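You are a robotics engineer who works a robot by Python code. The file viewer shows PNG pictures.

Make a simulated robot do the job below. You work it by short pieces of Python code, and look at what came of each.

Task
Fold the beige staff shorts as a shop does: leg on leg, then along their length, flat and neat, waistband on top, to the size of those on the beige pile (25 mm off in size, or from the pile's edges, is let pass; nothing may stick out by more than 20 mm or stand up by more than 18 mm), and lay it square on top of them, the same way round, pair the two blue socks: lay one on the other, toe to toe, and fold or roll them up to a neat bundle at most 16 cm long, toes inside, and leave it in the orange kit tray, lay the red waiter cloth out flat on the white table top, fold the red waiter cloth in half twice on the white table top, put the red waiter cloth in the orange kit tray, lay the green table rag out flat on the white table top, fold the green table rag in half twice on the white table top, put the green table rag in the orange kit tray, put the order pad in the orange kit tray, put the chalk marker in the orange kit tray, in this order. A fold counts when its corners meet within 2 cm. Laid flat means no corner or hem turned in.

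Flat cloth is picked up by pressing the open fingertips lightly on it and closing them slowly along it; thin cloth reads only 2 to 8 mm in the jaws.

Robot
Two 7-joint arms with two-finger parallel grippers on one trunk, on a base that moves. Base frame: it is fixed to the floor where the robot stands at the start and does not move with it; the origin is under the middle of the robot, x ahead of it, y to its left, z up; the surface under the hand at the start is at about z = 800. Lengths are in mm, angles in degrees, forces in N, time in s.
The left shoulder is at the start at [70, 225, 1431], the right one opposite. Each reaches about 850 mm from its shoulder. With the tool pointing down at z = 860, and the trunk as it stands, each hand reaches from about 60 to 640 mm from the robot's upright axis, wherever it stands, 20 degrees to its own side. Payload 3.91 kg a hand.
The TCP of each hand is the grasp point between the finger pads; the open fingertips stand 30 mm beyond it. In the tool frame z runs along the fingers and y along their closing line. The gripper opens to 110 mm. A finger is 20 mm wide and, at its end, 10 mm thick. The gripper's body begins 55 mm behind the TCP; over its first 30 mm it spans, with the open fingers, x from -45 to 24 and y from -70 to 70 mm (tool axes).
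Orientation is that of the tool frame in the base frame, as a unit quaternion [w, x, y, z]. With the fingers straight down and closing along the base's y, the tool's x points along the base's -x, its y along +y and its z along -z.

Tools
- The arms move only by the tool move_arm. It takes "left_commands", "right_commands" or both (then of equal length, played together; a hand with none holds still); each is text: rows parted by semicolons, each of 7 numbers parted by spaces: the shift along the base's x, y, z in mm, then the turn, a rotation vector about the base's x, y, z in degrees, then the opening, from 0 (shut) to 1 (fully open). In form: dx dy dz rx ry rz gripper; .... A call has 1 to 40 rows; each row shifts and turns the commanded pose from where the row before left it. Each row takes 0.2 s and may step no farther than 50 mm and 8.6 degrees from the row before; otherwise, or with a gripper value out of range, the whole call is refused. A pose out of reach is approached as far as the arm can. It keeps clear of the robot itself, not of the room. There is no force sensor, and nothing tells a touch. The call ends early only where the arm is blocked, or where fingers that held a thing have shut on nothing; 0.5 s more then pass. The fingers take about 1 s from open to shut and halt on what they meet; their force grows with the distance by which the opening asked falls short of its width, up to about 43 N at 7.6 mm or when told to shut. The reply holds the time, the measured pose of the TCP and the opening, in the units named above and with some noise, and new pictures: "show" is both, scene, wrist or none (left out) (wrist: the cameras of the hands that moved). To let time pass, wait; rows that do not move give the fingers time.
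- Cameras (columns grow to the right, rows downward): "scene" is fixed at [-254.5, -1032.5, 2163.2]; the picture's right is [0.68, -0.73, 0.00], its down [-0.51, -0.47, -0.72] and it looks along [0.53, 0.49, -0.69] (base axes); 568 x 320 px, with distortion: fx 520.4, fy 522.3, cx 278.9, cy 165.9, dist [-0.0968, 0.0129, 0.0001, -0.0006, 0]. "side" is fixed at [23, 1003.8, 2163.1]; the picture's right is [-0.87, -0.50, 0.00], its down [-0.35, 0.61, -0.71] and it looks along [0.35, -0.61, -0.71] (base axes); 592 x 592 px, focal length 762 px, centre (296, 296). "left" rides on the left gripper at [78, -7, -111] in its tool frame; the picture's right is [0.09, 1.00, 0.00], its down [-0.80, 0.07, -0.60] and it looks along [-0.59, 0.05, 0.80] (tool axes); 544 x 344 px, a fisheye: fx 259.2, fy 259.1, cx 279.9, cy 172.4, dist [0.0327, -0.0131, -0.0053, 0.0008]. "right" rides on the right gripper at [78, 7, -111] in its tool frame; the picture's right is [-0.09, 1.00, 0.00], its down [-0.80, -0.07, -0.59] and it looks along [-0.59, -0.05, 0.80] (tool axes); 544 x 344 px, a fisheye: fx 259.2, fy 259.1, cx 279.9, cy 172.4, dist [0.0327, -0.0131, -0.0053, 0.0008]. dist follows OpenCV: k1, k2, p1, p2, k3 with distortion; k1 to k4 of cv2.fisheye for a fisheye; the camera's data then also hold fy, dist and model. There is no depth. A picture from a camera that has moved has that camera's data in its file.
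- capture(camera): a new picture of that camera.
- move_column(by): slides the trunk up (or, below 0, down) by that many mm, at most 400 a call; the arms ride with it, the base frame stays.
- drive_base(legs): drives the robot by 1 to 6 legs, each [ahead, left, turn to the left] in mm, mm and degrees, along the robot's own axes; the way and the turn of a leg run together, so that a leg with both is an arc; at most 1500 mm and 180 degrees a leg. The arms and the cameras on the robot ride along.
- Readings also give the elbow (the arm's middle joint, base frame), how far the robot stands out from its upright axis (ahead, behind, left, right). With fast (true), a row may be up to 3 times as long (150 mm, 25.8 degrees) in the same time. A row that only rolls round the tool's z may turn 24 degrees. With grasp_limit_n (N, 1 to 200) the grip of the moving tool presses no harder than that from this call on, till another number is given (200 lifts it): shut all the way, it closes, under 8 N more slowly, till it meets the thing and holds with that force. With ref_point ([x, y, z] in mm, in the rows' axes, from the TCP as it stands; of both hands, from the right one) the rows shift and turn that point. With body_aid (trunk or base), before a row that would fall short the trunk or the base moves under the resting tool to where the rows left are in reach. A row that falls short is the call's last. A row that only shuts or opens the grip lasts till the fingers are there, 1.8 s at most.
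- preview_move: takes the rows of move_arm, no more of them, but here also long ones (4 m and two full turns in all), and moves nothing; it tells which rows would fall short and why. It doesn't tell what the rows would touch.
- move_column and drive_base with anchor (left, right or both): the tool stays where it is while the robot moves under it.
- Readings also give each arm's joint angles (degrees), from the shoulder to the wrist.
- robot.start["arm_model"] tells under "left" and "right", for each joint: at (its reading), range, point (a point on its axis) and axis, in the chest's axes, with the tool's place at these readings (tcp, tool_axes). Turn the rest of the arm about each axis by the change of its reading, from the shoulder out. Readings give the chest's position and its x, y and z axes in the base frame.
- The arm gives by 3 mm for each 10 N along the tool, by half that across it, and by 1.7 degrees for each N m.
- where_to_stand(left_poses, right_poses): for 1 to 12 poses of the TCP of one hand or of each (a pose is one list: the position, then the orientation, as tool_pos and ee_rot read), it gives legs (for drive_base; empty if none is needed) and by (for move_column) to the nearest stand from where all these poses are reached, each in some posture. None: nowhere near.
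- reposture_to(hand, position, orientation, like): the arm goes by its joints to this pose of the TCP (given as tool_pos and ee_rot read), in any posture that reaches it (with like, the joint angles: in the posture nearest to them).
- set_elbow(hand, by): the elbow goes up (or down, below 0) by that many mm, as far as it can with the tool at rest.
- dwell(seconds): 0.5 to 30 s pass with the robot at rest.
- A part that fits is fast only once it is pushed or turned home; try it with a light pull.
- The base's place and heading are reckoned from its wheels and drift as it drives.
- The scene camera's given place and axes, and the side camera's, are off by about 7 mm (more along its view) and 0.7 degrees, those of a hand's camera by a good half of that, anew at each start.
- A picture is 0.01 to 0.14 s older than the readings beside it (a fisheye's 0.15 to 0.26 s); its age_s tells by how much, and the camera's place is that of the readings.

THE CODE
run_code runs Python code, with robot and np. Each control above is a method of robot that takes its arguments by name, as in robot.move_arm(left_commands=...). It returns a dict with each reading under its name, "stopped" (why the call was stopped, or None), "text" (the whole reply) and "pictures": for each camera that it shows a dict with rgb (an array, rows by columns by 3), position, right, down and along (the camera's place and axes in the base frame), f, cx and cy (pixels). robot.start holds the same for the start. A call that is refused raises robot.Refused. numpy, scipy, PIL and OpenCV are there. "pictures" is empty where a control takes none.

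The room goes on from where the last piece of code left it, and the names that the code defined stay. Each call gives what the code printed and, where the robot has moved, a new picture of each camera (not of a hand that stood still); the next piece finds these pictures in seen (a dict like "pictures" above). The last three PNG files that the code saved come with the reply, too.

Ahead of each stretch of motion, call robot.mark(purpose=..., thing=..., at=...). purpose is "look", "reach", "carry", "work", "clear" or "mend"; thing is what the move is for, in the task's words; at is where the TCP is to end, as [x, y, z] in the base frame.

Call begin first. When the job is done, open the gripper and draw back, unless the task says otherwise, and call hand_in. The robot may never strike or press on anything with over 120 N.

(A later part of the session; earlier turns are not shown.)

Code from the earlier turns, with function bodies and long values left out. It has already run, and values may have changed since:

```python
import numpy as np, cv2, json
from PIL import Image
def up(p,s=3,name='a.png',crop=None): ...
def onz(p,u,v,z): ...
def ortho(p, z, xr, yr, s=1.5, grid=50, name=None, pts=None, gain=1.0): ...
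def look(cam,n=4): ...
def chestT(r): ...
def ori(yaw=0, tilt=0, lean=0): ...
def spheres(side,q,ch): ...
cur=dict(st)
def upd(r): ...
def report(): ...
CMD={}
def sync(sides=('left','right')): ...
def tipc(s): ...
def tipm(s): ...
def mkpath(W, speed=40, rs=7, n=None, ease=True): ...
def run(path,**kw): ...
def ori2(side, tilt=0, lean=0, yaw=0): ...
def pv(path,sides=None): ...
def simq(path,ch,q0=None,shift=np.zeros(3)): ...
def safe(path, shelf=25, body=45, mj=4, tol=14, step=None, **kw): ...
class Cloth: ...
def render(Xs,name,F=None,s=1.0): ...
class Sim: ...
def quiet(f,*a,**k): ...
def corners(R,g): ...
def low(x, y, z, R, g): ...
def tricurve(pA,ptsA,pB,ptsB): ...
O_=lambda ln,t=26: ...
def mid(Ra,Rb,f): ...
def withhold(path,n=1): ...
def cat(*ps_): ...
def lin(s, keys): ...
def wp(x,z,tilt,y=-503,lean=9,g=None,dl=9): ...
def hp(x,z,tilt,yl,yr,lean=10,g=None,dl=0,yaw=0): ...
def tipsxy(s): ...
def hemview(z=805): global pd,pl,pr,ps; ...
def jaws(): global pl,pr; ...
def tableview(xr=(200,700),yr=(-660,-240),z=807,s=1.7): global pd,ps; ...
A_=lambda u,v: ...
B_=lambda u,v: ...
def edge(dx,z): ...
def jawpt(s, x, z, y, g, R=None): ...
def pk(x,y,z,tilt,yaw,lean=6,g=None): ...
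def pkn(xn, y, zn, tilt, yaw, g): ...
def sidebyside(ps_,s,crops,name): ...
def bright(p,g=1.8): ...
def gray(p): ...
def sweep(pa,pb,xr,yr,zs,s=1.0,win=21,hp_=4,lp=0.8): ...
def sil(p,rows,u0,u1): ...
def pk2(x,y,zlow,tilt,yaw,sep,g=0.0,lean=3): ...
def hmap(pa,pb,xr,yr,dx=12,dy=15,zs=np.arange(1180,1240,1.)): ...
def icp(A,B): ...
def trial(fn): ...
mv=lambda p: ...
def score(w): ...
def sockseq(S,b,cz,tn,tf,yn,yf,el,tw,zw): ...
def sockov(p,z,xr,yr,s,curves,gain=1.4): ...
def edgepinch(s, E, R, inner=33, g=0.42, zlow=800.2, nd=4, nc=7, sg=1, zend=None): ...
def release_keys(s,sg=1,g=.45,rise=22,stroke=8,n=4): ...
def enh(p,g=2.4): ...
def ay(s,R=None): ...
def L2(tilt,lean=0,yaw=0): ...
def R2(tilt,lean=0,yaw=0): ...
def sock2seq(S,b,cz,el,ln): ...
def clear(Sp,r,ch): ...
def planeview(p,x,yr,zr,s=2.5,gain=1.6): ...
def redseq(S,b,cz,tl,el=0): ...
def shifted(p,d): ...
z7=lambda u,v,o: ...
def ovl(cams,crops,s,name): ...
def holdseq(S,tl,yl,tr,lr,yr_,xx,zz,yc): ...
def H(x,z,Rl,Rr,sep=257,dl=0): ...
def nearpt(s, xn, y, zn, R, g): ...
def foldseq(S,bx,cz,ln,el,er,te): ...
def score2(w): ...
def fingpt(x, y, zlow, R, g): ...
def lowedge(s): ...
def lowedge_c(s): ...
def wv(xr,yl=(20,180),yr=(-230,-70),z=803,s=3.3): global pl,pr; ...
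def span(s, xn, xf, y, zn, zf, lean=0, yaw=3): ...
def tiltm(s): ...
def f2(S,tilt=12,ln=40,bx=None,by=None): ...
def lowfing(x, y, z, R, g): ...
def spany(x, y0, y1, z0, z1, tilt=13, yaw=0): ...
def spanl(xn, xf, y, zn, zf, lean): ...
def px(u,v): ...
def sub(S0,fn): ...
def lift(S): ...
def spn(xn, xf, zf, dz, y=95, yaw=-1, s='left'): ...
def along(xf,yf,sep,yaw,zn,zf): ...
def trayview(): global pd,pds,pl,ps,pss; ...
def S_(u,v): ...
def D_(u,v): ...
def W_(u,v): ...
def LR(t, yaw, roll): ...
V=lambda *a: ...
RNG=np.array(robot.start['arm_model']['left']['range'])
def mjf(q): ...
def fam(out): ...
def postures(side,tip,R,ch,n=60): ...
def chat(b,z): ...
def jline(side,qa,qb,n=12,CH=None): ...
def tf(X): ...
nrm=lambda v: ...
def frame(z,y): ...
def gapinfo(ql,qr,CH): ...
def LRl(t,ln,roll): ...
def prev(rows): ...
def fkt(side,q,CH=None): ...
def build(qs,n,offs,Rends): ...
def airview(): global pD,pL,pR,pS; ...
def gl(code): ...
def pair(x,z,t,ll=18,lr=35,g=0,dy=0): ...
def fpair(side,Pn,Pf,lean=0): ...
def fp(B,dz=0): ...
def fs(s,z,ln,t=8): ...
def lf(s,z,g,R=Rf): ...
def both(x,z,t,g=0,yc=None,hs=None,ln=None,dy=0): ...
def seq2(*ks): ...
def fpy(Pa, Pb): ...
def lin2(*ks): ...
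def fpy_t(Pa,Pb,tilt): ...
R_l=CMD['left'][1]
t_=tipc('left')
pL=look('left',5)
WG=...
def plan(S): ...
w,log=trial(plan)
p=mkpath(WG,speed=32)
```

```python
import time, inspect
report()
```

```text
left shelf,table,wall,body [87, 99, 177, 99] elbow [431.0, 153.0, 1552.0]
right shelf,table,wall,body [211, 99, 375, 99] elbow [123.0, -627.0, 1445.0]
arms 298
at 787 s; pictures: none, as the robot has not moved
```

```python
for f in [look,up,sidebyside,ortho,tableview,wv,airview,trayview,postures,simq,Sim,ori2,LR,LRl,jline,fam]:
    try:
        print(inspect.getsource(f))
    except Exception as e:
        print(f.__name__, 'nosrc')
pS=look('scene',3); pD=look('side',3)
up(pS,2,'a.png'); up(pD,2,'b.png')
```

```text
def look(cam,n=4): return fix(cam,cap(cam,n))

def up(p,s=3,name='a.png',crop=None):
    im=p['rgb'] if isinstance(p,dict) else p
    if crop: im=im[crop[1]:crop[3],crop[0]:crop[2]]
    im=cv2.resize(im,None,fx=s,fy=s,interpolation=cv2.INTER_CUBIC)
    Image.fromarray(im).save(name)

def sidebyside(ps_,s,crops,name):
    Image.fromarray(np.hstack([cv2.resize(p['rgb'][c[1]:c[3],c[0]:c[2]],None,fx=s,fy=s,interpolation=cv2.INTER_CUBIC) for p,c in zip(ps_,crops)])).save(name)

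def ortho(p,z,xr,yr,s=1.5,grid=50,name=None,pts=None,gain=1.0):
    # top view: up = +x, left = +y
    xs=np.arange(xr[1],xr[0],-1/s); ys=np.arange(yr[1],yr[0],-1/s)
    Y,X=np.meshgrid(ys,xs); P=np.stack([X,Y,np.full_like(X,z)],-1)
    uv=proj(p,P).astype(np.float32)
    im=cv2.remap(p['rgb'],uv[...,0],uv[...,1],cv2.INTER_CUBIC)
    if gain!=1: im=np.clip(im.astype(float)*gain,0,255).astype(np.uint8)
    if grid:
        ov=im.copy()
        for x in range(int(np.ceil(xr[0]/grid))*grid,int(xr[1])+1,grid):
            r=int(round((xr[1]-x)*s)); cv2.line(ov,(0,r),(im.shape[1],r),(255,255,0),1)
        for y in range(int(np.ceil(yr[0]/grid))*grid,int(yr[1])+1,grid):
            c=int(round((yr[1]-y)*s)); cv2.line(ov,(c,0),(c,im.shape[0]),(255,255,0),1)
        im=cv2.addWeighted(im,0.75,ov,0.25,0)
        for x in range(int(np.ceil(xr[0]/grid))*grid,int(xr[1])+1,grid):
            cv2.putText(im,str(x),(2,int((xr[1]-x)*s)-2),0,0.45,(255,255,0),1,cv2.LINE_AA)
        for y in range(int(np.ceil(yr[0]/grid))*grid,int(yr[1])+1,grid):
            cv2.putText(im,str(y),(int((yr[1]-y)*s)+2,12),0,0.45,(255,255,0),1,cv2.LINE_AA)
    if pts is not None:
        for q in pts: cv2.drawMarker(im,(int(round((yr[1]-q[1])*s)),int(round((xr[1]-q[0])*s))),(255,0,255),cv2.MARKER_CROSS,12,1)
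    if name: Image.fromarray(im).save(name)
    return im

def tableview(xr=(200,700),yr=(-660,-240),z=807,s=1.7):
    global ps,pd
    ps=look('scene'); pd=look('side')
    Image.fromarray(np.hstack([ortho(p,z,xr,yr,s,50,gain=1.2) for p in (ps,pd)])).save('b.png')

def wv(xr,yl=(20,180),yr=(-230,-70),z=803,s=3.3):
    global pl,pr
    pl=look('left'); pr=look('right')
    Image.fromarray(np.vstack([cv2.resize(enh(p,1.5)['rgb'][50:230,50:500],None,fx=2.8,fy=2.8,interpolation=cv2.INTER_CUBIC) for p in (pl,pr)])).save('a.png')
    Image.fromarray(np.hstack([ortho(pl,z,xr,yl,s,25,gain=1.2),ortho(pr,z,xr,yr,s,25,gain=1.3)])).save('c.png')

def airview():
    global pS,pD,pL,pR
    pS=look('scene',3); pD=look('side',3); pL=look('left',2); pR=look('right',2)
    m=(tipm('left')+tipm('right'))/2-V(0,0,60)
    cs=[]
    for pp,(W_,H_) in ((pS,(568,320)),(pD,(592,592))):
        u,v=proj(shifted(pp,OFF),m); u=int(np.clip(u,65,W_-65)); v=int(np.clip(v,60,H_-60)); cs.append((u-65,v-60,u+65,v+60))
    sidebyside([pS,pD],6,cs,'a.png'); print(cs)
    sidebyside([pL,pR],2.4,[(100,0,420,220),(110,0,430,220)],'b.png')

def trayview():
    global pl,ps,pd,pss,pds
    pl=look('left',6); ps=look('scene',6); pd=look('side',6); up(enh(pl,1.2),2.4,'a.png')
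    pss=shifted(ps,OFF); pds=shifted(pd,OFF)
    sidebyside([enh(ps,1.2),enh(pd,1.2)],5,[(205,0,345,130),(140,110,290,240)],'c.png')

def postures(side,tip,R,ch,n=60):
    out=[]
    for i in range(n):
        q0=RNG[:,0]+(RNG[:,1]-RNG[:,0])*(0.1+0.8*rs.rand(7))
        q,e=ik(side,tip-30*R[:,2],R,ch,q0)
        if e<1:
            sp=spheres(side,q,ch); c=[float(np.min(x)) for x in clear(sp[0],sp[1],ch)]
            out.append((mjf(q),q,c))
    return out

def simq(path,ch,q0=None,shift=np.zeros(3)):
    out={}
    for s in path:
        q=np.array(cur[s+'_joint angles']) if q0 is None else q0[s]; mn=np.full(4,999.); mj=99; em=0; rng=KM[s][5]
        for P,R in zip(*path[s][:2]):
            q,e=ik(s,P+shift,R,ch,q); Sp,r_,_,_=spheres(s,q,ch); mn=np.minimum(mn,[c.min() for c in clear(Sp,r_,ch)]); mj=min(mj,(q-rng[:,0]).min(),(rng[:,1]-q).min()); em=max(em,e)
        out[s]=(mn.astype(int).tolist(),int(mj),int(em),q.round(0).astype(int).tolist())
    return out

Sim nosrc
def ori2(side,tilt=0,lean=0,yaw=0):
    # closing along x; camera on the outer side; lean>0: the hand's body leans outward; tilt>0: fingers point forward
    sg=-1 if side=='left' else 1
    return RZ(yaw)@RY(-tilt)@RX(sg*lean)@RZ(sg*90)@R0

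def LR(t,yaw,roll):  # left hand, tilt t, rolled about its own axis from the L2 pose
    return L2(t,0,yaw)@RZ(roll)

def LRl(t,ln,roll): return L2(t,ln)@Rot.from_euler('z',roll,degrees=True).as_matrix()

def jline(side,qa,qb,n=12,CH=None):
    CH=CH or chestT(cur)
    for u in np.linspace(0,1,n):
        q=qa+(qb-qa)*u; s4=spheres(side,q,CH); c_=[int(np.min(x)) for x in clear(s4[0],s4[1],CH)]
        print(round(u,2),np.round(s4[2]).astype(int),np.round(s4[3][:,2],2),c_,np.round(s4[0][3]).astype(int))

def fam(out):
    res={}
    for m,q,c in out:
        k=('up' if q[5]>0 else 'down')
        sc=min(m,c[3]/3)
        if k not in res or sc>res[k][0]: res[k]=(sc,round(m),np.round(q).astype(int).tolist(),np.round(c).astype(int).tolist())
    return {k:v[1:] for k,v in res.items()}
at 787 s; pictures: a.png, b.png
```

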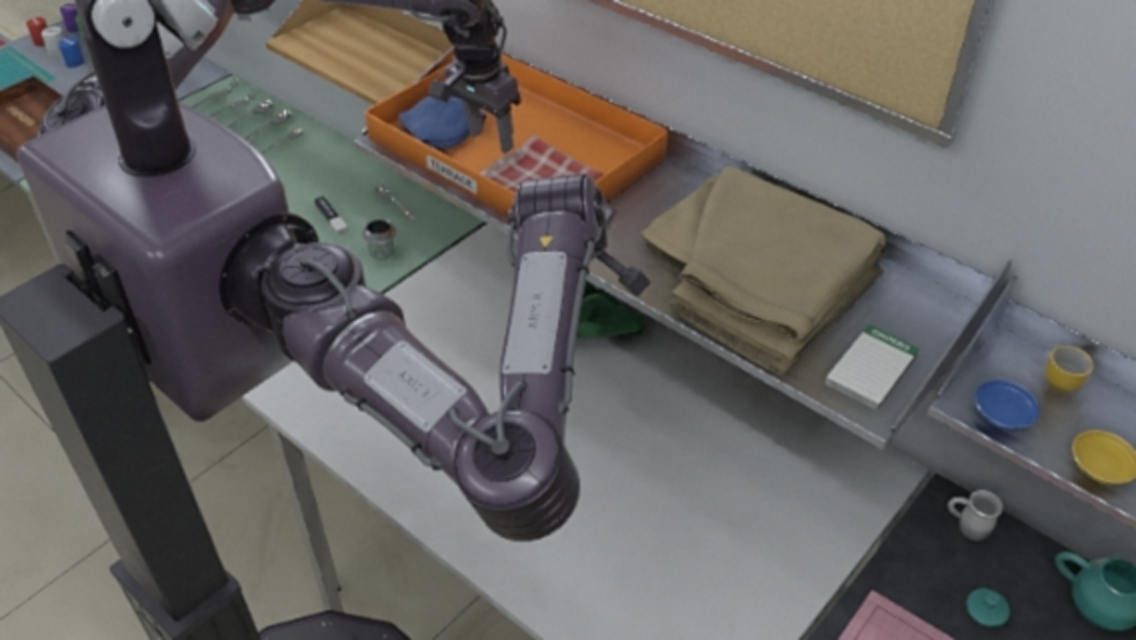

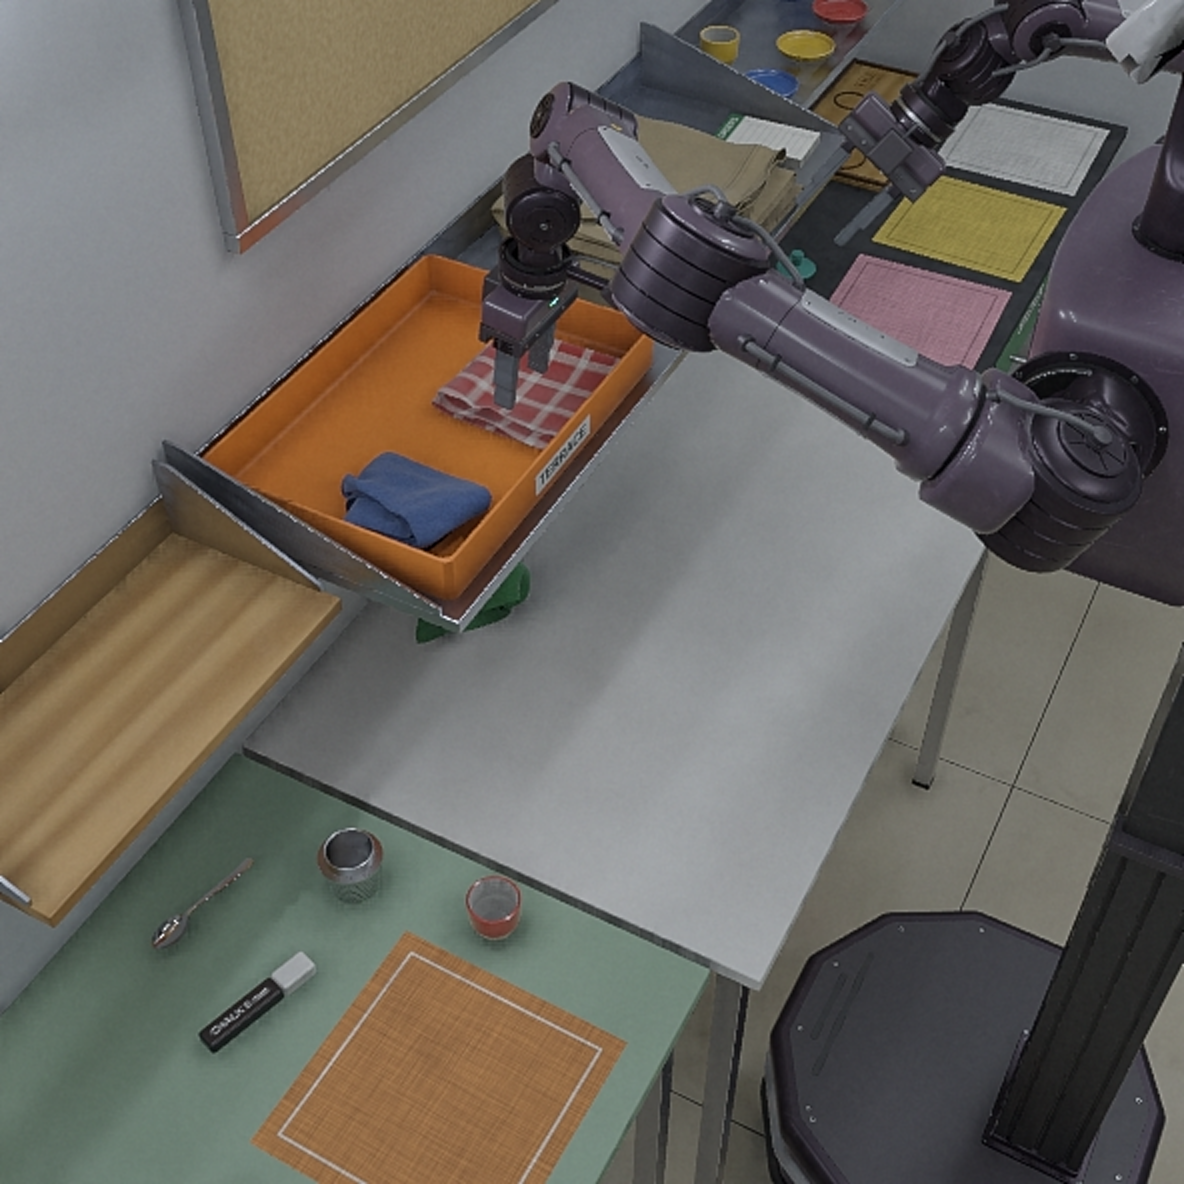

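```python
print(RNG)
print(cur['robot x, y, heading'], chestT(cur))
```

```text
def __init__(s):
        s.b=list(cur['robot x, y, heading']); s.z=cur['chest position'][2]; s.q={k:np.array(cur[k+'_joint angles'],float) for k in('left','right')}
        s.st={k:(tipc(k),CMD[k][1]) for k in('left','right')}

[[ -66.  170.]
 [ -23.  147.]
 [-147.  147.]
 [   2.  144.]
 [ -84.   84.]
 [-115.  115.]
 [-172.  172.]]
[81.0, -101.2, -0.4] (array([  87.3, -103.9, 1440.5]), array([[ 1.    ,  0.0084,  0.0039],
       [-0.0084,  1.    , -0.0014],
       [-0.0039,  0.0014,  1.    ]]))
at 787 s; pictures: none, as the robot has not moved
```

```python
import itertools
res=[]
t0=time.time()
for yaw,tl,ln,y2,z2 in itertools.product([-40,-20,0],[35,50,65],[0,-20],[0,100],[1270]):
    def fn(S):
        S.arms({'left':[(V(670,-30,1285),ori(yaw*.3,8+(tl-8)*.3,ln*.3),.45),(V(540,y2,z2),ori(yaw,tl,ln),.41)]},'a')
        S.col(-160)
        S.arms({'left':[(V(580,y2*.6,960),ori(yaw*.5,(tl+45)/2,ln*.5),.41),(V(720,10,880),ori(10,45),.41),(V(825,-10,810),ori(10,42),.41)]},'b')
    try:
        w,log=trial(fn); res.append((min(w['mj'],w['shelf']/2,w['body']/3)-5*w['err'],(yaw,tl,ln,y2,z2),w,log[-1][1]['left'][3]))
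    except Exception as e: print(e); break
res.sort(key=lambda r:-r[0])
for r in res[:8]: print(r)
print(time.time()-t0)
```

```text
(2.5, (-40, 65, -20, 0, 1270), {'shelf': 5, 'table': 34, 'body': 99, 'mj': 4, 'err': 0, 'gap': 310}, [68, 3, -104, 36, -31, -29, 127])
(0.5, (-40, 50, -20, 0, 1270), {'shelf': 1, 'table': 34, 'body': 99, 'mj': 8, 'err': 0, 'gap': 310}, [70, 2, -110, 35, -32, -26, 133])
(0.5, (-40, 65, -20, 100, 1270), {'shelf': 1, 'table': 34, 'body': 99, 'mj': 8, 'err': 0, 'gap': 310}, [70, 2, -110, 35, -32, -26, 132])
(0.0, (-40, 50, 0, 0, 1270), {'shelf': 0, 'table': 34, 'body': 99, 'mj': 3, 'err': 0, 'gap': 310}, [70, 2, -112, 35, -32, -26, 134])
(0.0, (-40, 50, 0, 100, 1270), {'shelf': 0, 'table': 34, 'body': 99, 'mj': 5, 'err': 0, 'gap': 310}, [71, 1, -114, 35, -32, -24, 136])
(0.0, (-40, 50, -20, 100, 1270), {'shelf': 0, 'table': 34, 'body': 99, 'mj': 8, 'err': 0, 'gap': 310}, [71, 1, -113, 35, -32, -25, 135])
(0, (-40, 65, 0, 0, 1270), {'shelf': 11, 'table': 34, 'body': 99, 'mj': 0, 'err': 0, 'gap': 310}, [66, 5, -97, 37, -29, -33, 119])
(0, (-40, 65, 0, 100, 1270), {'shelf': 2, 'table': 34, 'body': 99, 'mj': 0, 'err': 0, 'gap': 310}, [70, 2, -109, 35, -32, -27, 131])
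1.7866110801696777
at 787 s; pictures: none, as the robot has not moved
```

```python
ch=chat([81,-101,-0.4],1280)
for R_,nm in ((ori(10,42),'10,42'),(ori(-10,48),'-10,48'),(ori(-25,48),'-25,48')):
    out=postures('left',V(825,-10,805),R_,ch,60)
    out.sort(key=lambda o:o[1][2])
    print(nm)
    last=-999
    for m,q,c in out:
        if q[2]-last>12:
            print('  ',round(m),np.round(q).astype(int).tolist(),np.round(c).astype(int).tolist(),spheres('left',q,ch)[0][3].round(0)); last=q[2]
```

```text
10,42
   23 [72, 0, -118, 33, -32, -22, 140] [17, 30, 91, 99] [ 433.  104. 1176.]
   27 [65, 4, -97, 35, -28, -32, 119] [30, 30, 91, 99] [ 424.  125. 1152.]
   29 [55, 6, -72, 38, -17, -42, 90] [61, 30, 91, 99] [ 402.  137. 1113.]
   27 [48, 4, -56, 40, -5, -46, 66] [85, 30, 91, 99] [ 381.  128. 1085.]
   23 [43, 0, -44, 40, 6, -46, 47] [97, 30, 91, 88] [ 367.  110. 1070.]
   17 [40, -6, -31, 39, 16, -43, 28] [102, 30, 91, 70] [ 355.   84. 1063.]
   11 [39, -12, -16, 37, 24, -37, 9] [99, 30, 91, 55] [ 350.   54. 1065.]
   4 [40, -19, 2, 35, 30, -29, -10] [88, 30, 91, 45] [ 350.   25. 1078.]
-10,48
   28 [71, 13, -119, 49, -12, -19, 118] [39, 13, 95, 99] [ 430.  174. 1176.]
   40 [60, 17, -93, 49, -12, -23, 93] [64, 13, 95, 99] [ 406.  191. 1134.]
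   39 [52, 16, -76, 49, -11, -26, 76] [83, 13, 95, 99] [ 388.  190. 1105.]
   37 [44, 14, -57, 49, -9, -29, 57] [98, 13, 95, 99] [ 366.  178. 1075.]
   31 [37, 8, -40, 49, -6, -31, 37] [111, 14, 95, 99] [ 345.  154. 1052.]
   24 [33, 1, -24, 49, -2, -32, 18] [120, 13, 95, 78] [ 330.  123. 1038.]
   17 [30, -6, -9, 49, 2, -32, -1] [123, 13, 95, 54] [ 320.   87. 1033.]
   7 [31, -16, 9, 49, 7, -31, -23] [119, 13, 95, 32] [ 316.   44. 1042.]
-25,48
   18 [74, 14, -129, 47, -2, -4, 114] [35, 13, 92, 99] [ 432.  182. 1187.]
   34 [68, 17, -113, 46, -7, -5, 99] [45, 13, 92, 99] [ 421.  196. 1166.]
   42 [63, 19, -98, 46, -12, -7, 86] [55, 13, 92, 99] [ 409.  202. 1145.]
   42 [58, 19, -85, 46, -15, -9, 75] [64, 13, 92, 99] [ 398.  203. 1126.]
   41 [51, 18, -68, 45, -18, -12, 60] [78, 13, 92, 99] [ 384.  198. 1103.]
   38 [46, 15, -53, 45, -20, -16, 46] [88, 13, 92, 99] [ 371.  187. 1083.]
   34 [40, 11, -36, 44, -21, -21, 30] [98, 13, 92, 99] [ 356.  168. 1063.]
   28 [36, 5, -21, 45, -21, -26, 15] [108, 13, 92, 95] [ 345.  145. 1050.]
   17 [33, -6, 4, 46, -15, -34, -14] [119, 13, 92, 61] [ 331.   93. 1041.]
   10 [33, -13, 17, 46, -11, -36, -30] [119, 13, 92, 46] [ 330.   63. 1046.]
   4 [36, -19, 31, 47, -5, -38, -48] [113, 13, 92, 37] [ 333.   34. 1058.]
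   2 [79, -19, 145, 45, 21, -18, -162] [19, 13, 92, 99] [ 431.   38. 1210.]
at 787 s; pictures: none, as the robot has not moved
```

```python
res=[]
t0=time.time()
for yaw,tl,ln,y2,x2,y3,x3,yaw3 in itertools.product([-60,-40],[50,65,80],[0,-20],[0,120],[545],[0,100],[520,580],[-40,-15]):
    def fn(S):
        S.arms({'left':[(V(670,-30,1285),ori(yaw*.3,8+(tl-8)*.3,ln*.3),.45),(V(x2,y2,1270),ori(yaw,tl,ln),.41)]},'a')
        S.col(-160)
        S.arms({'left':[(V(x3,y3,950),ori(yaw3,(tl+45)/2,ln*.5),.41),(V(700,10,880),ori(-5,45),.41),(V(825,-10,810),ori(0,44),.41)]},'b')
    w,log=trial(fn); res.append((min(w['mj'],w['shelf']/2,w['body']/3)-5*w['err'],(yaw,tl,ln,y2,x2,y3,x3,yaw3),w,log[-1][1]['left'][3]))
res.sort(key=lambda r:-r[0])
for r in res[:8]: print(r)
print(time.time()-t0)
```

```text
(8, (-60, 50, 0, 0, 545, 0, 520, -40), {'shelf': 16, 'table': 29, 'body': 99, 'mj': 8, 'err': 0, 'gap': 310}, [71, 9, -112, 44, -24, -24, 123])
(8, (-60, 50, 0, 0, 545, 0, 580, -40), {'shelf': 18, 'table': 29, 'body': 99, 'mj': 8, 'err': 0, 'gap': 310}, [71, 9, -113, 44, -24, -24, 124])
(8, (-60, 50, 0, 0, 545, 0, 580, -15), {'shelf': 16, 'table': 29, 'body': 99, 'mj': 8, 'err': 0, 'gap': 310}, [72, 8, -116, 44, -24, -23, 127])
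(8, (-60, 50, 0, 0, 545, 100, 580, -40), {'shelf': 16, 'table': 29, 'body': 99, 'mj': 8, 'err': 0, 'gap': 310}, [72, 9, -114, 44, -24, -23, 126])
(8, (-60, 50, 0, 120, 545, 0, 580, -40), {'shelf': 16, 'table': 29, 'body': 99, 'mj': 8, 'err': 0, 'gap': 310}, [72, 8, -116, 44, -24, -23, 127])
(8, (-60, 65, 0, 0, 545, 0, 520, -40), {'shelf': 18, 'table': 29, 'body': 99, 'mj': 8, 'err': 0, 'gap': 310}, [70, 10, -110, 44, -23, -25, 121])
(8, (-60, 65, 0, 0, 545, 0, 580, -40), {'shelf': 19, 'table': 29, 'body': 99, 'mj': 8, 'err': 0, 'gap': 310}, [70, 9, -111, 44, -24, -24, 122])
(8, (-60, 65, 0, 0, 545, 100, 580, -40), {'shelf': 17, 'table': 29, 'body': 99, 'mj': 8, 'err': 0, 'gap': 310}, [71, 9, -113, 44, -24, -24, 125])
6.313875198364258
at 787 s; pictures: none, as the robot has not moved
```

```python
res=[]
t0=time.time()
for yaw,tl,y2,de in itertools.product([-50,-30,-10],[45,60,75],[0,60],[-80,-130,-180]):
    def fn(S):
        S.arms({'left':[(V(670,-30,1285),ori(yaw*.3,8+(tl-8)*.3),.45),(V(550,y2,1270),ori(yaw,tl),.41)]},'a')
        S.col(-160)
        S.arms({'left':[(V(560,y2,1000),ori(yaw*.6,(tl+50)/2),.41)]},'a2')
        e=spheres('left',S.q['left'],S.ch())[0][3][2]
        S.elbow('left',e+de)
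        S.arms({'left':[(V(700,10,880),ori(-5,45),.41),(V(825,-10,810),ori(0,44),.41)]},'b')
    try:
        w,log=trial(fn); res.append((min(w['mj'],w['shelf']/2,w['body']/3)-5*w['err'],(yaw,tl,y2,de),w,log[-1][1]['left'][3],[(l[0],l[1]['left'][1]) for l in log]))
    except Exception as e: pass
res.sort(key=lambda r:-r[0])
for r in res[:8]: print(r)
print(time.time()-t0)
```

```text
limit [ 46.5  42.  -58.4 129.6 -84.2 -67.6 147.1] 1129.9015365505743
limit [ 117.    30.4 -147.1  137.   -37.1  -72.1  170.9] 1386.157465333278
limit [ 117.    30.4 -147.1  137.   -37.1  -72.1  170.9] 1386.157465333278
limit [ 117.    30.4 -147.1  137.   -37.1  -72.1  170.9] 1386.157465333278
(8, (-50, 45, 0, -80), {'shelf': 31, 'table': 29, 'body': 99, 'mj': 8, 'err': 0, 'gap': 310}, [61, 12, -89, 45, -20, -32, 100], [('a', 10), ('col', 11), ('a2', 9), ('b', 14)])
(8, (-50, 45, 0, -130), {'shelf': 31, 'table': 29, 'body': 99, 'mj': 8, 'err': 0, 'gap': 310}, [52, 12, -70, 46, -15, -37, 80], [('a', 10), ('col', 11), ('a2', 9), ('b', 14)])
(8, (-50, 45, 0, -180), {'shelf': 31, 'table': 29, 'body': 99, 'mj': 8, 'err': 0, 'gap': 310}, [47, 10, -59, 47, -10, -39, 65], [('a', 10), ('col', 11), ('a2', 9), ('b', 15)])
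(8, (-50, 45, 60, -80), {'shelf': 31, 'table': 29, 'body': 99, 'mj': 8, 'err': 0, 'gap': 310}, [50, 11, -66, 46, -13, -38, 74], [('a', 11), ('col', 12), ('a2', 9), ('b', 13)])
(8, (-50, 45, 60, -130), {'shelf': 31, 'table': 29, 'body': 99, 'mj': 8, 'err': 0, 'gap': 310}, [45, 9, -55, 47, -8, -40, 60], [('a', 11), ('col', 12), ('a2', 9), ('b', 13)])
(8, (-50, 45, 60, -180), {'shelf': 31, 'table': 29, 'body': 99, 'mj': 8, 'err': 0, 'gap': 310}, [43, 8, -49, 47, -5, -40, 53], [('a', 11), ('col', 12), ('a2', 9), ('b', 14)])
(7, (-50, 60, 60, -80), {'shelf': 39, 'table': 29, 'body': 99, 'mj': 7, 'err': 0, 'gap': 310}, [44, 9, -53, 47, -7, -40, 58], [('a', 9), ('col', 9), ('a2', 7), ('b', 12)])
(7, (-50, 60, 60, -130), {'shelf': 39, 'table': 29, 'body': 99, 'mj': 7, 'err': 0, 'gap': 310}, [42, 7, -48, 47, -4, -40, 51], [('a', 9), ('col', 9), ('a2', 7), ('b', 12)])
4.164382219314575
at 787 s; pictures: none, as the robot has not moved
```

```python
import io,contextlib
rg=np.random.RandomState(1); res=[]
t0=time.time()
while time.time()-t0<25:
    yaw=rg.uniform(-75,-10); tl=rg.uniform(15,55); ln=rg.uniform(-30,15); y2=rg.uniform(-80,120); y3=rg.uniform(-20,130); yaw3=rg.uniform(-60,0); tl3=rg.uniform(40,65); x3=rg.uniform(520,570); de=rg.choice([0,-80])
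    def fn(S):
        S.arms({'left':[(V(675,-35,1280),ori(yaw*.3,8+(tl-8)*.3,ln*.3),.45),(V(560,y2,1262),ori(yaw,tl,ln),.41),(V(x3,y3,1090),ori(yaw3,tl3),.41)]},'a')
        S.col(-160)
        if de:
            e=spheres('left',S.q['left'],S.ch())[0][3][2]
            S.elbow('left',e+de)
        S.arms({'left':[(V(700,10,880),ori(-5,45),.41),(V(825,-10,810),ori(0,44),.41)]},'b')
    with contextlib.redirect_stdout(io.StringIO()):
        w,log=trial(fn)
    res.append((min(w['mj'],w['shelf']/2,w['body']/3)-5*w['err'],np.round((yaw,tl,ln,y2,x3,y3,yaw3,tl3,de)).tolist(),w,log[-1][1]['left'][3],[(l[0],l[1]['left'][1]) for l in log]))
res.sort(key=lambda r:-r[0]); print(len(res))
for r in res[:6]: print(r)
for r in [r for r in res if r[1][-1]==0][:4]: print(r)
```

```text
580
(8, [-48.0, 44.0, -30.0, -20.0, 537.0, 2.0, -54.0, 45.0, 0.0], {'shelf': 19, 'table': 29, 'body': 99, 'mj': 8, 'err': 0, 'gap': 310}, [69, 10, -108, 44, -23, -25, 120], [('a', 11), ('col', 21), ('b', 21)])
(8, [-39.0, 21.0, -21.0, 80.0, 564.0, 125.0, -41.0, 57.0, 0.0], {'shelf': 16, 'table': 29, 'body': 99, 'mj': 8, 'err': 0, 'gap': 310}, [71, 9, -112, 44, -24, -24, 124], [('a', 9), ('col', 10), ('b', 10)])
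(8, [-46.0, 24.0, -27.0, 14.0, 546.0, -6.0, -6.0, 43.0, -80.0], {'shelf': 21, 'table': 29, 'body': 99, 'mj': 8, 'err': 0, 'gap': 307}, [68, 10, -105, 44, -23, -27, 116], [('a', 8), ('col', 9), ('b', 21)])
(8, [-57.0, 24.0, -26.0, 34.0, 534.0, 43.0, -38.0, 60.0, -80.0], {'shelf': 64, 'table': 29, 'body': 99, 'mj': 8, 'err': 0, 'gap': 310}, [43, 8, -50, 47, -6, -40, 54], [('a', 11), ('col', 12), ('b', 18)])
(8, [-25.0, 24.0, -27.0, -61.0, 527.0, 4.0, -39.0, 42.0, 0.0], {'shelf': 16, 'table': 29, 'body': 99, 'mj': 8, 'err': 0, 'gap': 310}, [70, 9, -110, 44, -24, -25, 122], [('a', 11), ('col', 15), ('b', 16)])
(8, [-50.0, 34.0, -3.0, 30.0, 568.0, 119.0, -5.0, 50.0, -80.0], {'shelf': 49, 'table': 29, 'body': 99, 'mj': 8, 'err': 0, 'gap': 310}, [50, 11, -66, 46, -13, -38, 74], [('a', 8), ('col', 10), ('b', 17)])
(8, [-48.0, 44.0, -30.0, -20.0, 537.0, 2.0, -54.0, 45.0, 0.0], {'shelf': 19, 'table': 29, 'body': 99, 'mj': 8, 'err': 0, 'gap': 310}, [69, 10, -108, 44, -23, -25, 120], [('a', 11), ('col', 21), ('b', 21)])
(8, [-39.0, 21.0, -21.0, 80.0, 564.0, 125.0, -41.0, 57.0, 0.0], {'shelf': 16, 'table': 29, 'body': 99, 'mj': 8, 'err': 0, 'gap': 310}, [71, 9, -112, 44, -24, -24, 124], [('a', 9), ('col', 10), ('b', 10)])
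(8, [-25.0, 24.0, -27.0, -61.0, 527.0, 4.0, -39.0, 42.0, 0.0], {'shelf': 16, 'table': 29, 'body': 99, 'mj': 8, 'err': 0, 'gap': 310}, [70, 9, -110, 44, -24, -25, 122], [('a', 11), ('col', 15), ('b', 16)])
(8, [-16.0, 15.0, -18.0, 13.0, 547.0, 34.0, -46.0, 41.0, 0.0], {'shelf': 16, 'table': 29, 'body': 99, 'mj': 8, 'err': 0, 'gap': 310}, [70, 9, -111, 44, -24, -24, 122], [('a', 10), ('col', 20), ('b', 20)])
at 787 s; pictures: none, as the robot has not moved
```

```python
def sc(r): return min(min(m for t,m in r[4]),r[2]['shelf']/2.5)-5*r[2]['err']
res.sort(key=lambda r:-sc(r))
for r in res[:6]: print(sc(r),r[1:])
print()
for r in [r for r in res if r[1][-1]==0][:4]: print(sc(r),r[1:])
```

```text
11 ([-57.0, 24.0, -26.0, 34.0, 534.0, 43.0, -38.0, 60.0, -80.0], {'shelf': 64, 'table': 29, 'body': 99, 'mj': 8, 'err': 0, 'gap': 310}, [43, 8, -50, 47, -6, -40, 54], [('a', 11), ('col', 12), ('b', 18)])
11 ([-61.0, 45.0, -18.0, 33.0, 545.0, -0.0, -38.0, 42.0, -80.0], {'shelf': 37, 'table': 29, 'body': 99, 'mj': 8, 'err': 0, 'gap': 310}, [58, 13, -82, 45, -19, -34, 93], [('a', 11), ('col', 18), ('b', 19)])
11 ([-29.0, 41.0, -21.0, 69.0, 533.0, 127.0, -35.0, 42.0, -80.0], {'shelf': 57, 'table': 29, 'body': 99, 'mj': 8, 'err': 0, 'gap': 310}, [43, 8, -50, 47, -5, -40, 54], [('a', 11), ('col', 15), ('b', 18)])
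11 ([-70.0, 39.0, -3.0, -10.0, 540.0, 19.0, -41.0, 63.0, -80.0], {'shelf': 60, 'table': 29, 'body': 99, 'mj': 8, 'err': 0, 'gap': 310}, [46, 9, -56, 47, -8, -40, 62], [('a', 11), ('col', 12), ('b', 20)])
11 ([-75.0, 40.0, -29.0, -67.0, 563.0, 19.0, -24.0, 42.0, -80.0], {'shelf': 41, 'table': 29, 'body': 99, 'mj': 8, 'err': 0, 'gap': 310}, [58, 13, -83, 45, -19, -33, 94], [('a', 11), ('col', 18), ('b', 21)])
11 ([-63.0, 45.0, -11.0, -17.0, 565.0, 77.0, -21.0, 58.0, -80.0], {'shelf': 52, 'table': 29, 'body': 99, 'mj': 8, 'err': 0, 'gap': 310}, [45, 9, -54, 47, -7, -40, 59], [('a', 11), ('col', 12), ('b', 19)])

9.2 ([-67.0, 41.0, -22.0, -12.0, 545.0, -13.0, -46.0, 64.0, 0.0], {'shelf': 23, 'table': 29, 'body': 99, 'mj': 8, 'err': 0, 'gap': 310}, [67, 11, -103, 44, -23, -27, 115], [('a', 11), ('col', 19), ('b', 19)])
8.8 ([-51.0, 31.0, -18.0, -61.0, 530.0, -2.0, -41.0, 64.0, 0.0], {'shelf': 22, 'table': 29, 'body': 99, 'mj': 8, 'err': 0, 'gap': 310}, [67, 11, -104, 44, -23, -27, 115], [('a', 10), ('col', 16), ('b', 17)])
8.4 ([-30.0, 31.0, -24.0, 10.0, 554.0, 30.0, -47.0, 63.0, 0.0], {'shelf': 21, 'table': 29, 'body': 99, 'mj': 8, 'err': 0, 'gap': 310}, [68, 10, -106, 44, -23, -26, 118], [('a', 11), ('col', 16), ('b', 16)])
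8.4 ([-56.0, 23.0, -26.0, -19.0, 537.0, 22.0, -43.0, 61.0, 0.0], {'shelf': 21, 'table': 29, 'body': 99, 'mj': 8, 'err': 0, 'gap': 310}, [68, 10, -105, 44, -23, -26, 117], [('a', 11), ('col', 17), ('b', 18)])
at 787 s; pictures: none, as the robot has not moved
```

```python
robot.mark(purpose="reach",thing="green table rag",at=[545,0,930])
yaw,tl,ln=-61,45,-18
p=mkpath({'left':[(V(675,-35,1280),ori(yaw*.3,8+(tl-8)*.3,ln*.3),.45),(V(560,33,1262),ori(yaw,tl,ln),.41),(V(545,0,1090),ori(-38,42),.41)]},35,6)
print(len(p['left'][0]),simq(p,chestT(cur)),pv(p))
safe(p,mj=-3,tol=45)
report()
```

```text
18 {'left': ([46, 99, 176, 99], 11, 0, [94, 61, -127, 127, -17, -28, 95])} every row is in reach
left tip [ 5.4610e+02 -7.0000e-01  1.0897e+03] err [ 1.1 -0.7 -0.4] w 46.4 q [91, 62, -123, 127, -18, -29, 94]
left shelf,table,wall,body [49, 99, 349, 99] elbow [311.0, 379.0, 1432.0]
right shelf,table,wall,body [211, 99, 375, 99] elbow [124.0, -627.0, 1444.0]
arms 310
at 792 s; pictures: scene, left, side
```

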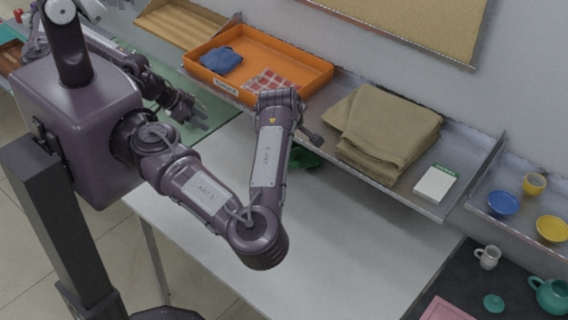

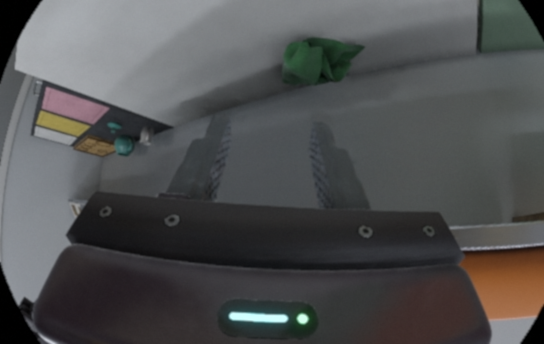

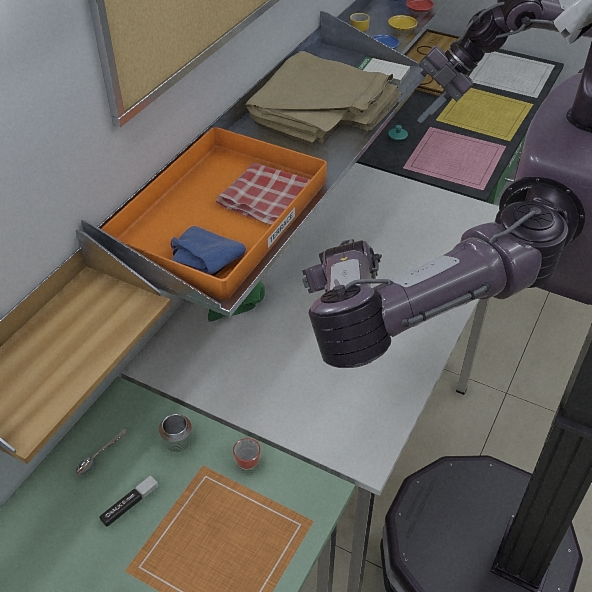

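```python
G1=look('left',6); ps=look('scene',6); pd=look('side',6)
up(enh(G1,1.6),8,'a.png',crop=(260,20,390,110))
sidebyside([enh(ps,1.2),enh(pd,1.2)],4,[(175,15,475,215),(140,35,410,235)],'c.png')
ortho(enh(G1,1.6),806,(700,930),(-260,80),3,50,'b.png');
```

```text
at 792 s; pictures: a.png, b.png
```

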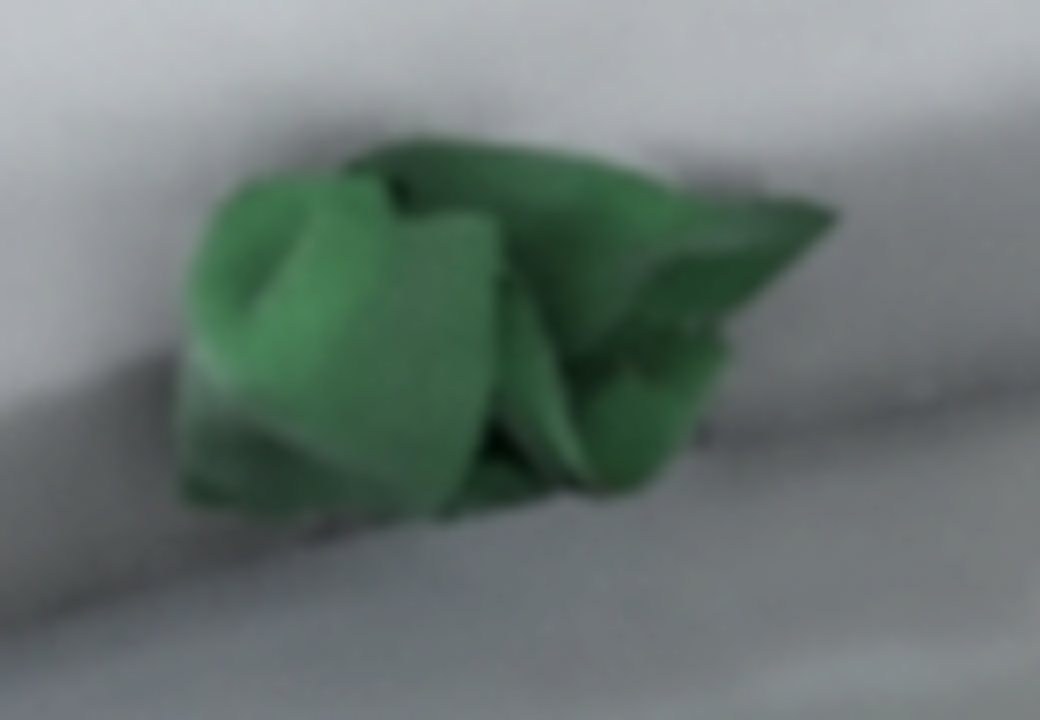

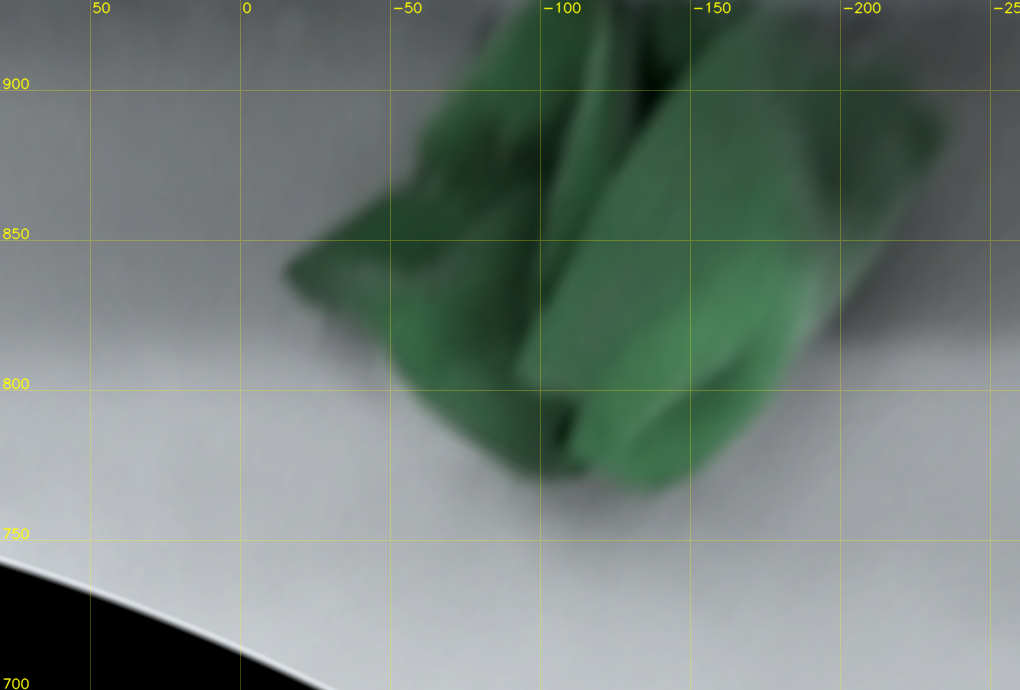

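```python
robot.mark(purpose="reach",thing="green table rag",at=[545,0,930])
upd(robot.move_column(by=-160)); sync(); report()
G2=look('left',6); G2r=look('right',6)
up(enh(G2,1.5),2,'a.png'); up(enh(G2r,1.5),2,'b.png')
print(tipm('left'),tipm('right'),cur['chest position'])
```

```text
left shelf,table,wall,body [101, 99, 350, 99] elbow [311.0, 378.0, 1274.0]
right shelf,table,wall,body [104, 99, 375, 99] elbow [124.0, -627.0, 1283.0]
arms 310
[ 5.45347928e+02 -4.10686257e-01  9.30155494e+02] [ 517.04408737 -360.61177805 1131.59162769] [85.0, -102.5, 1280.5]
at 795 s; pictures: scene, right, left, side, a.png, b.png
```

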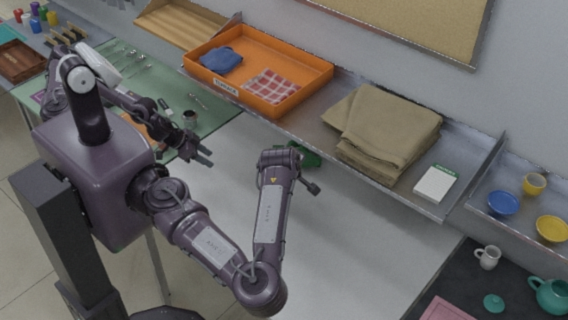

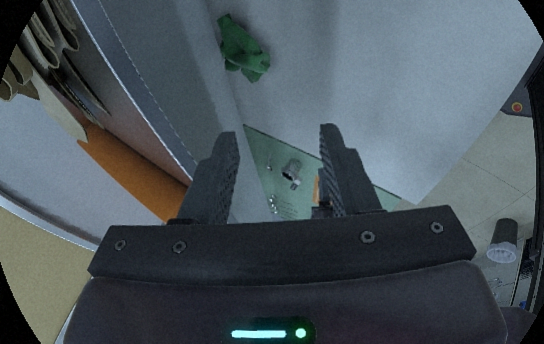

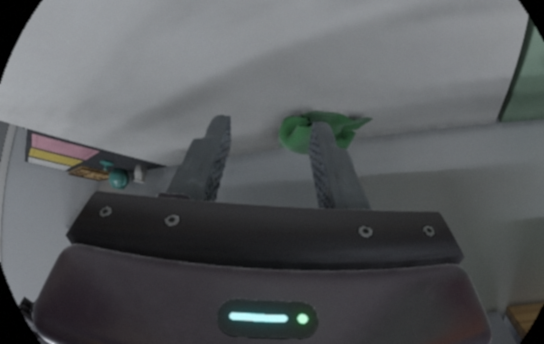

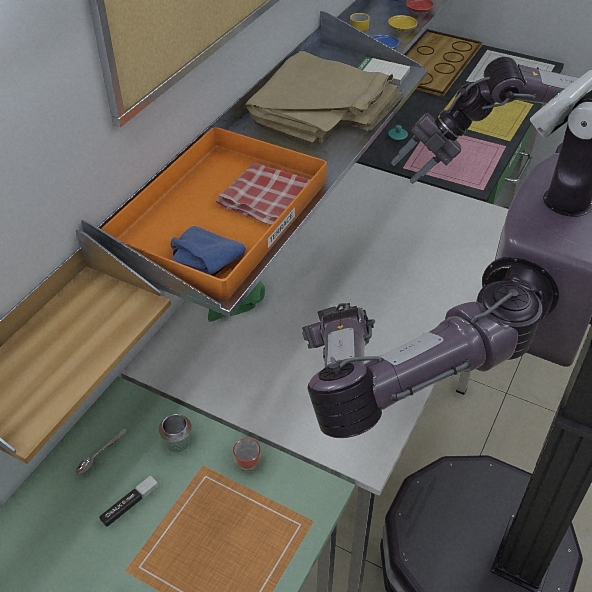

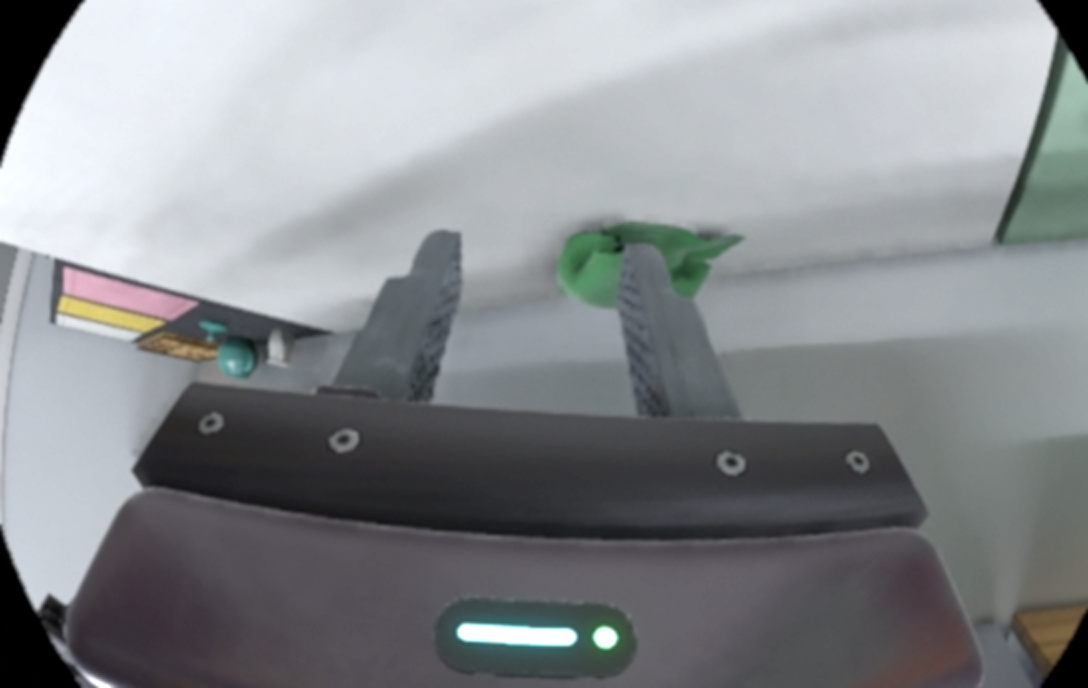

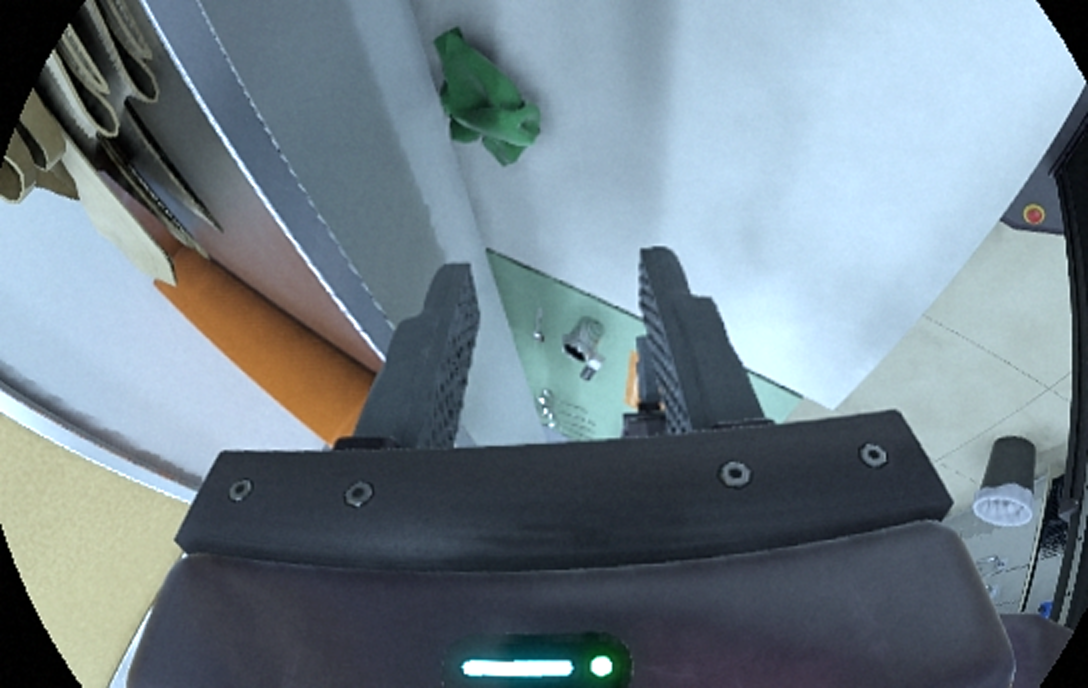

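```python
up(enh(G2r,1.7),10,'a.png',crop=(200,5,290,95))
up(enh(G2,1.7),9,'b.png',crop=(270,95,385,165))
Image.fromarray(np.hstack([ortho(enh(G2r,1.7),806,(720,930),(-260,40),2.4,50),ortho(enh(G1,1.6),806,(720,930),(-260,40),2.4,50)])).save('d.png')
```

```text
at 795 s; pictures: a.png, b.png, d.png
```

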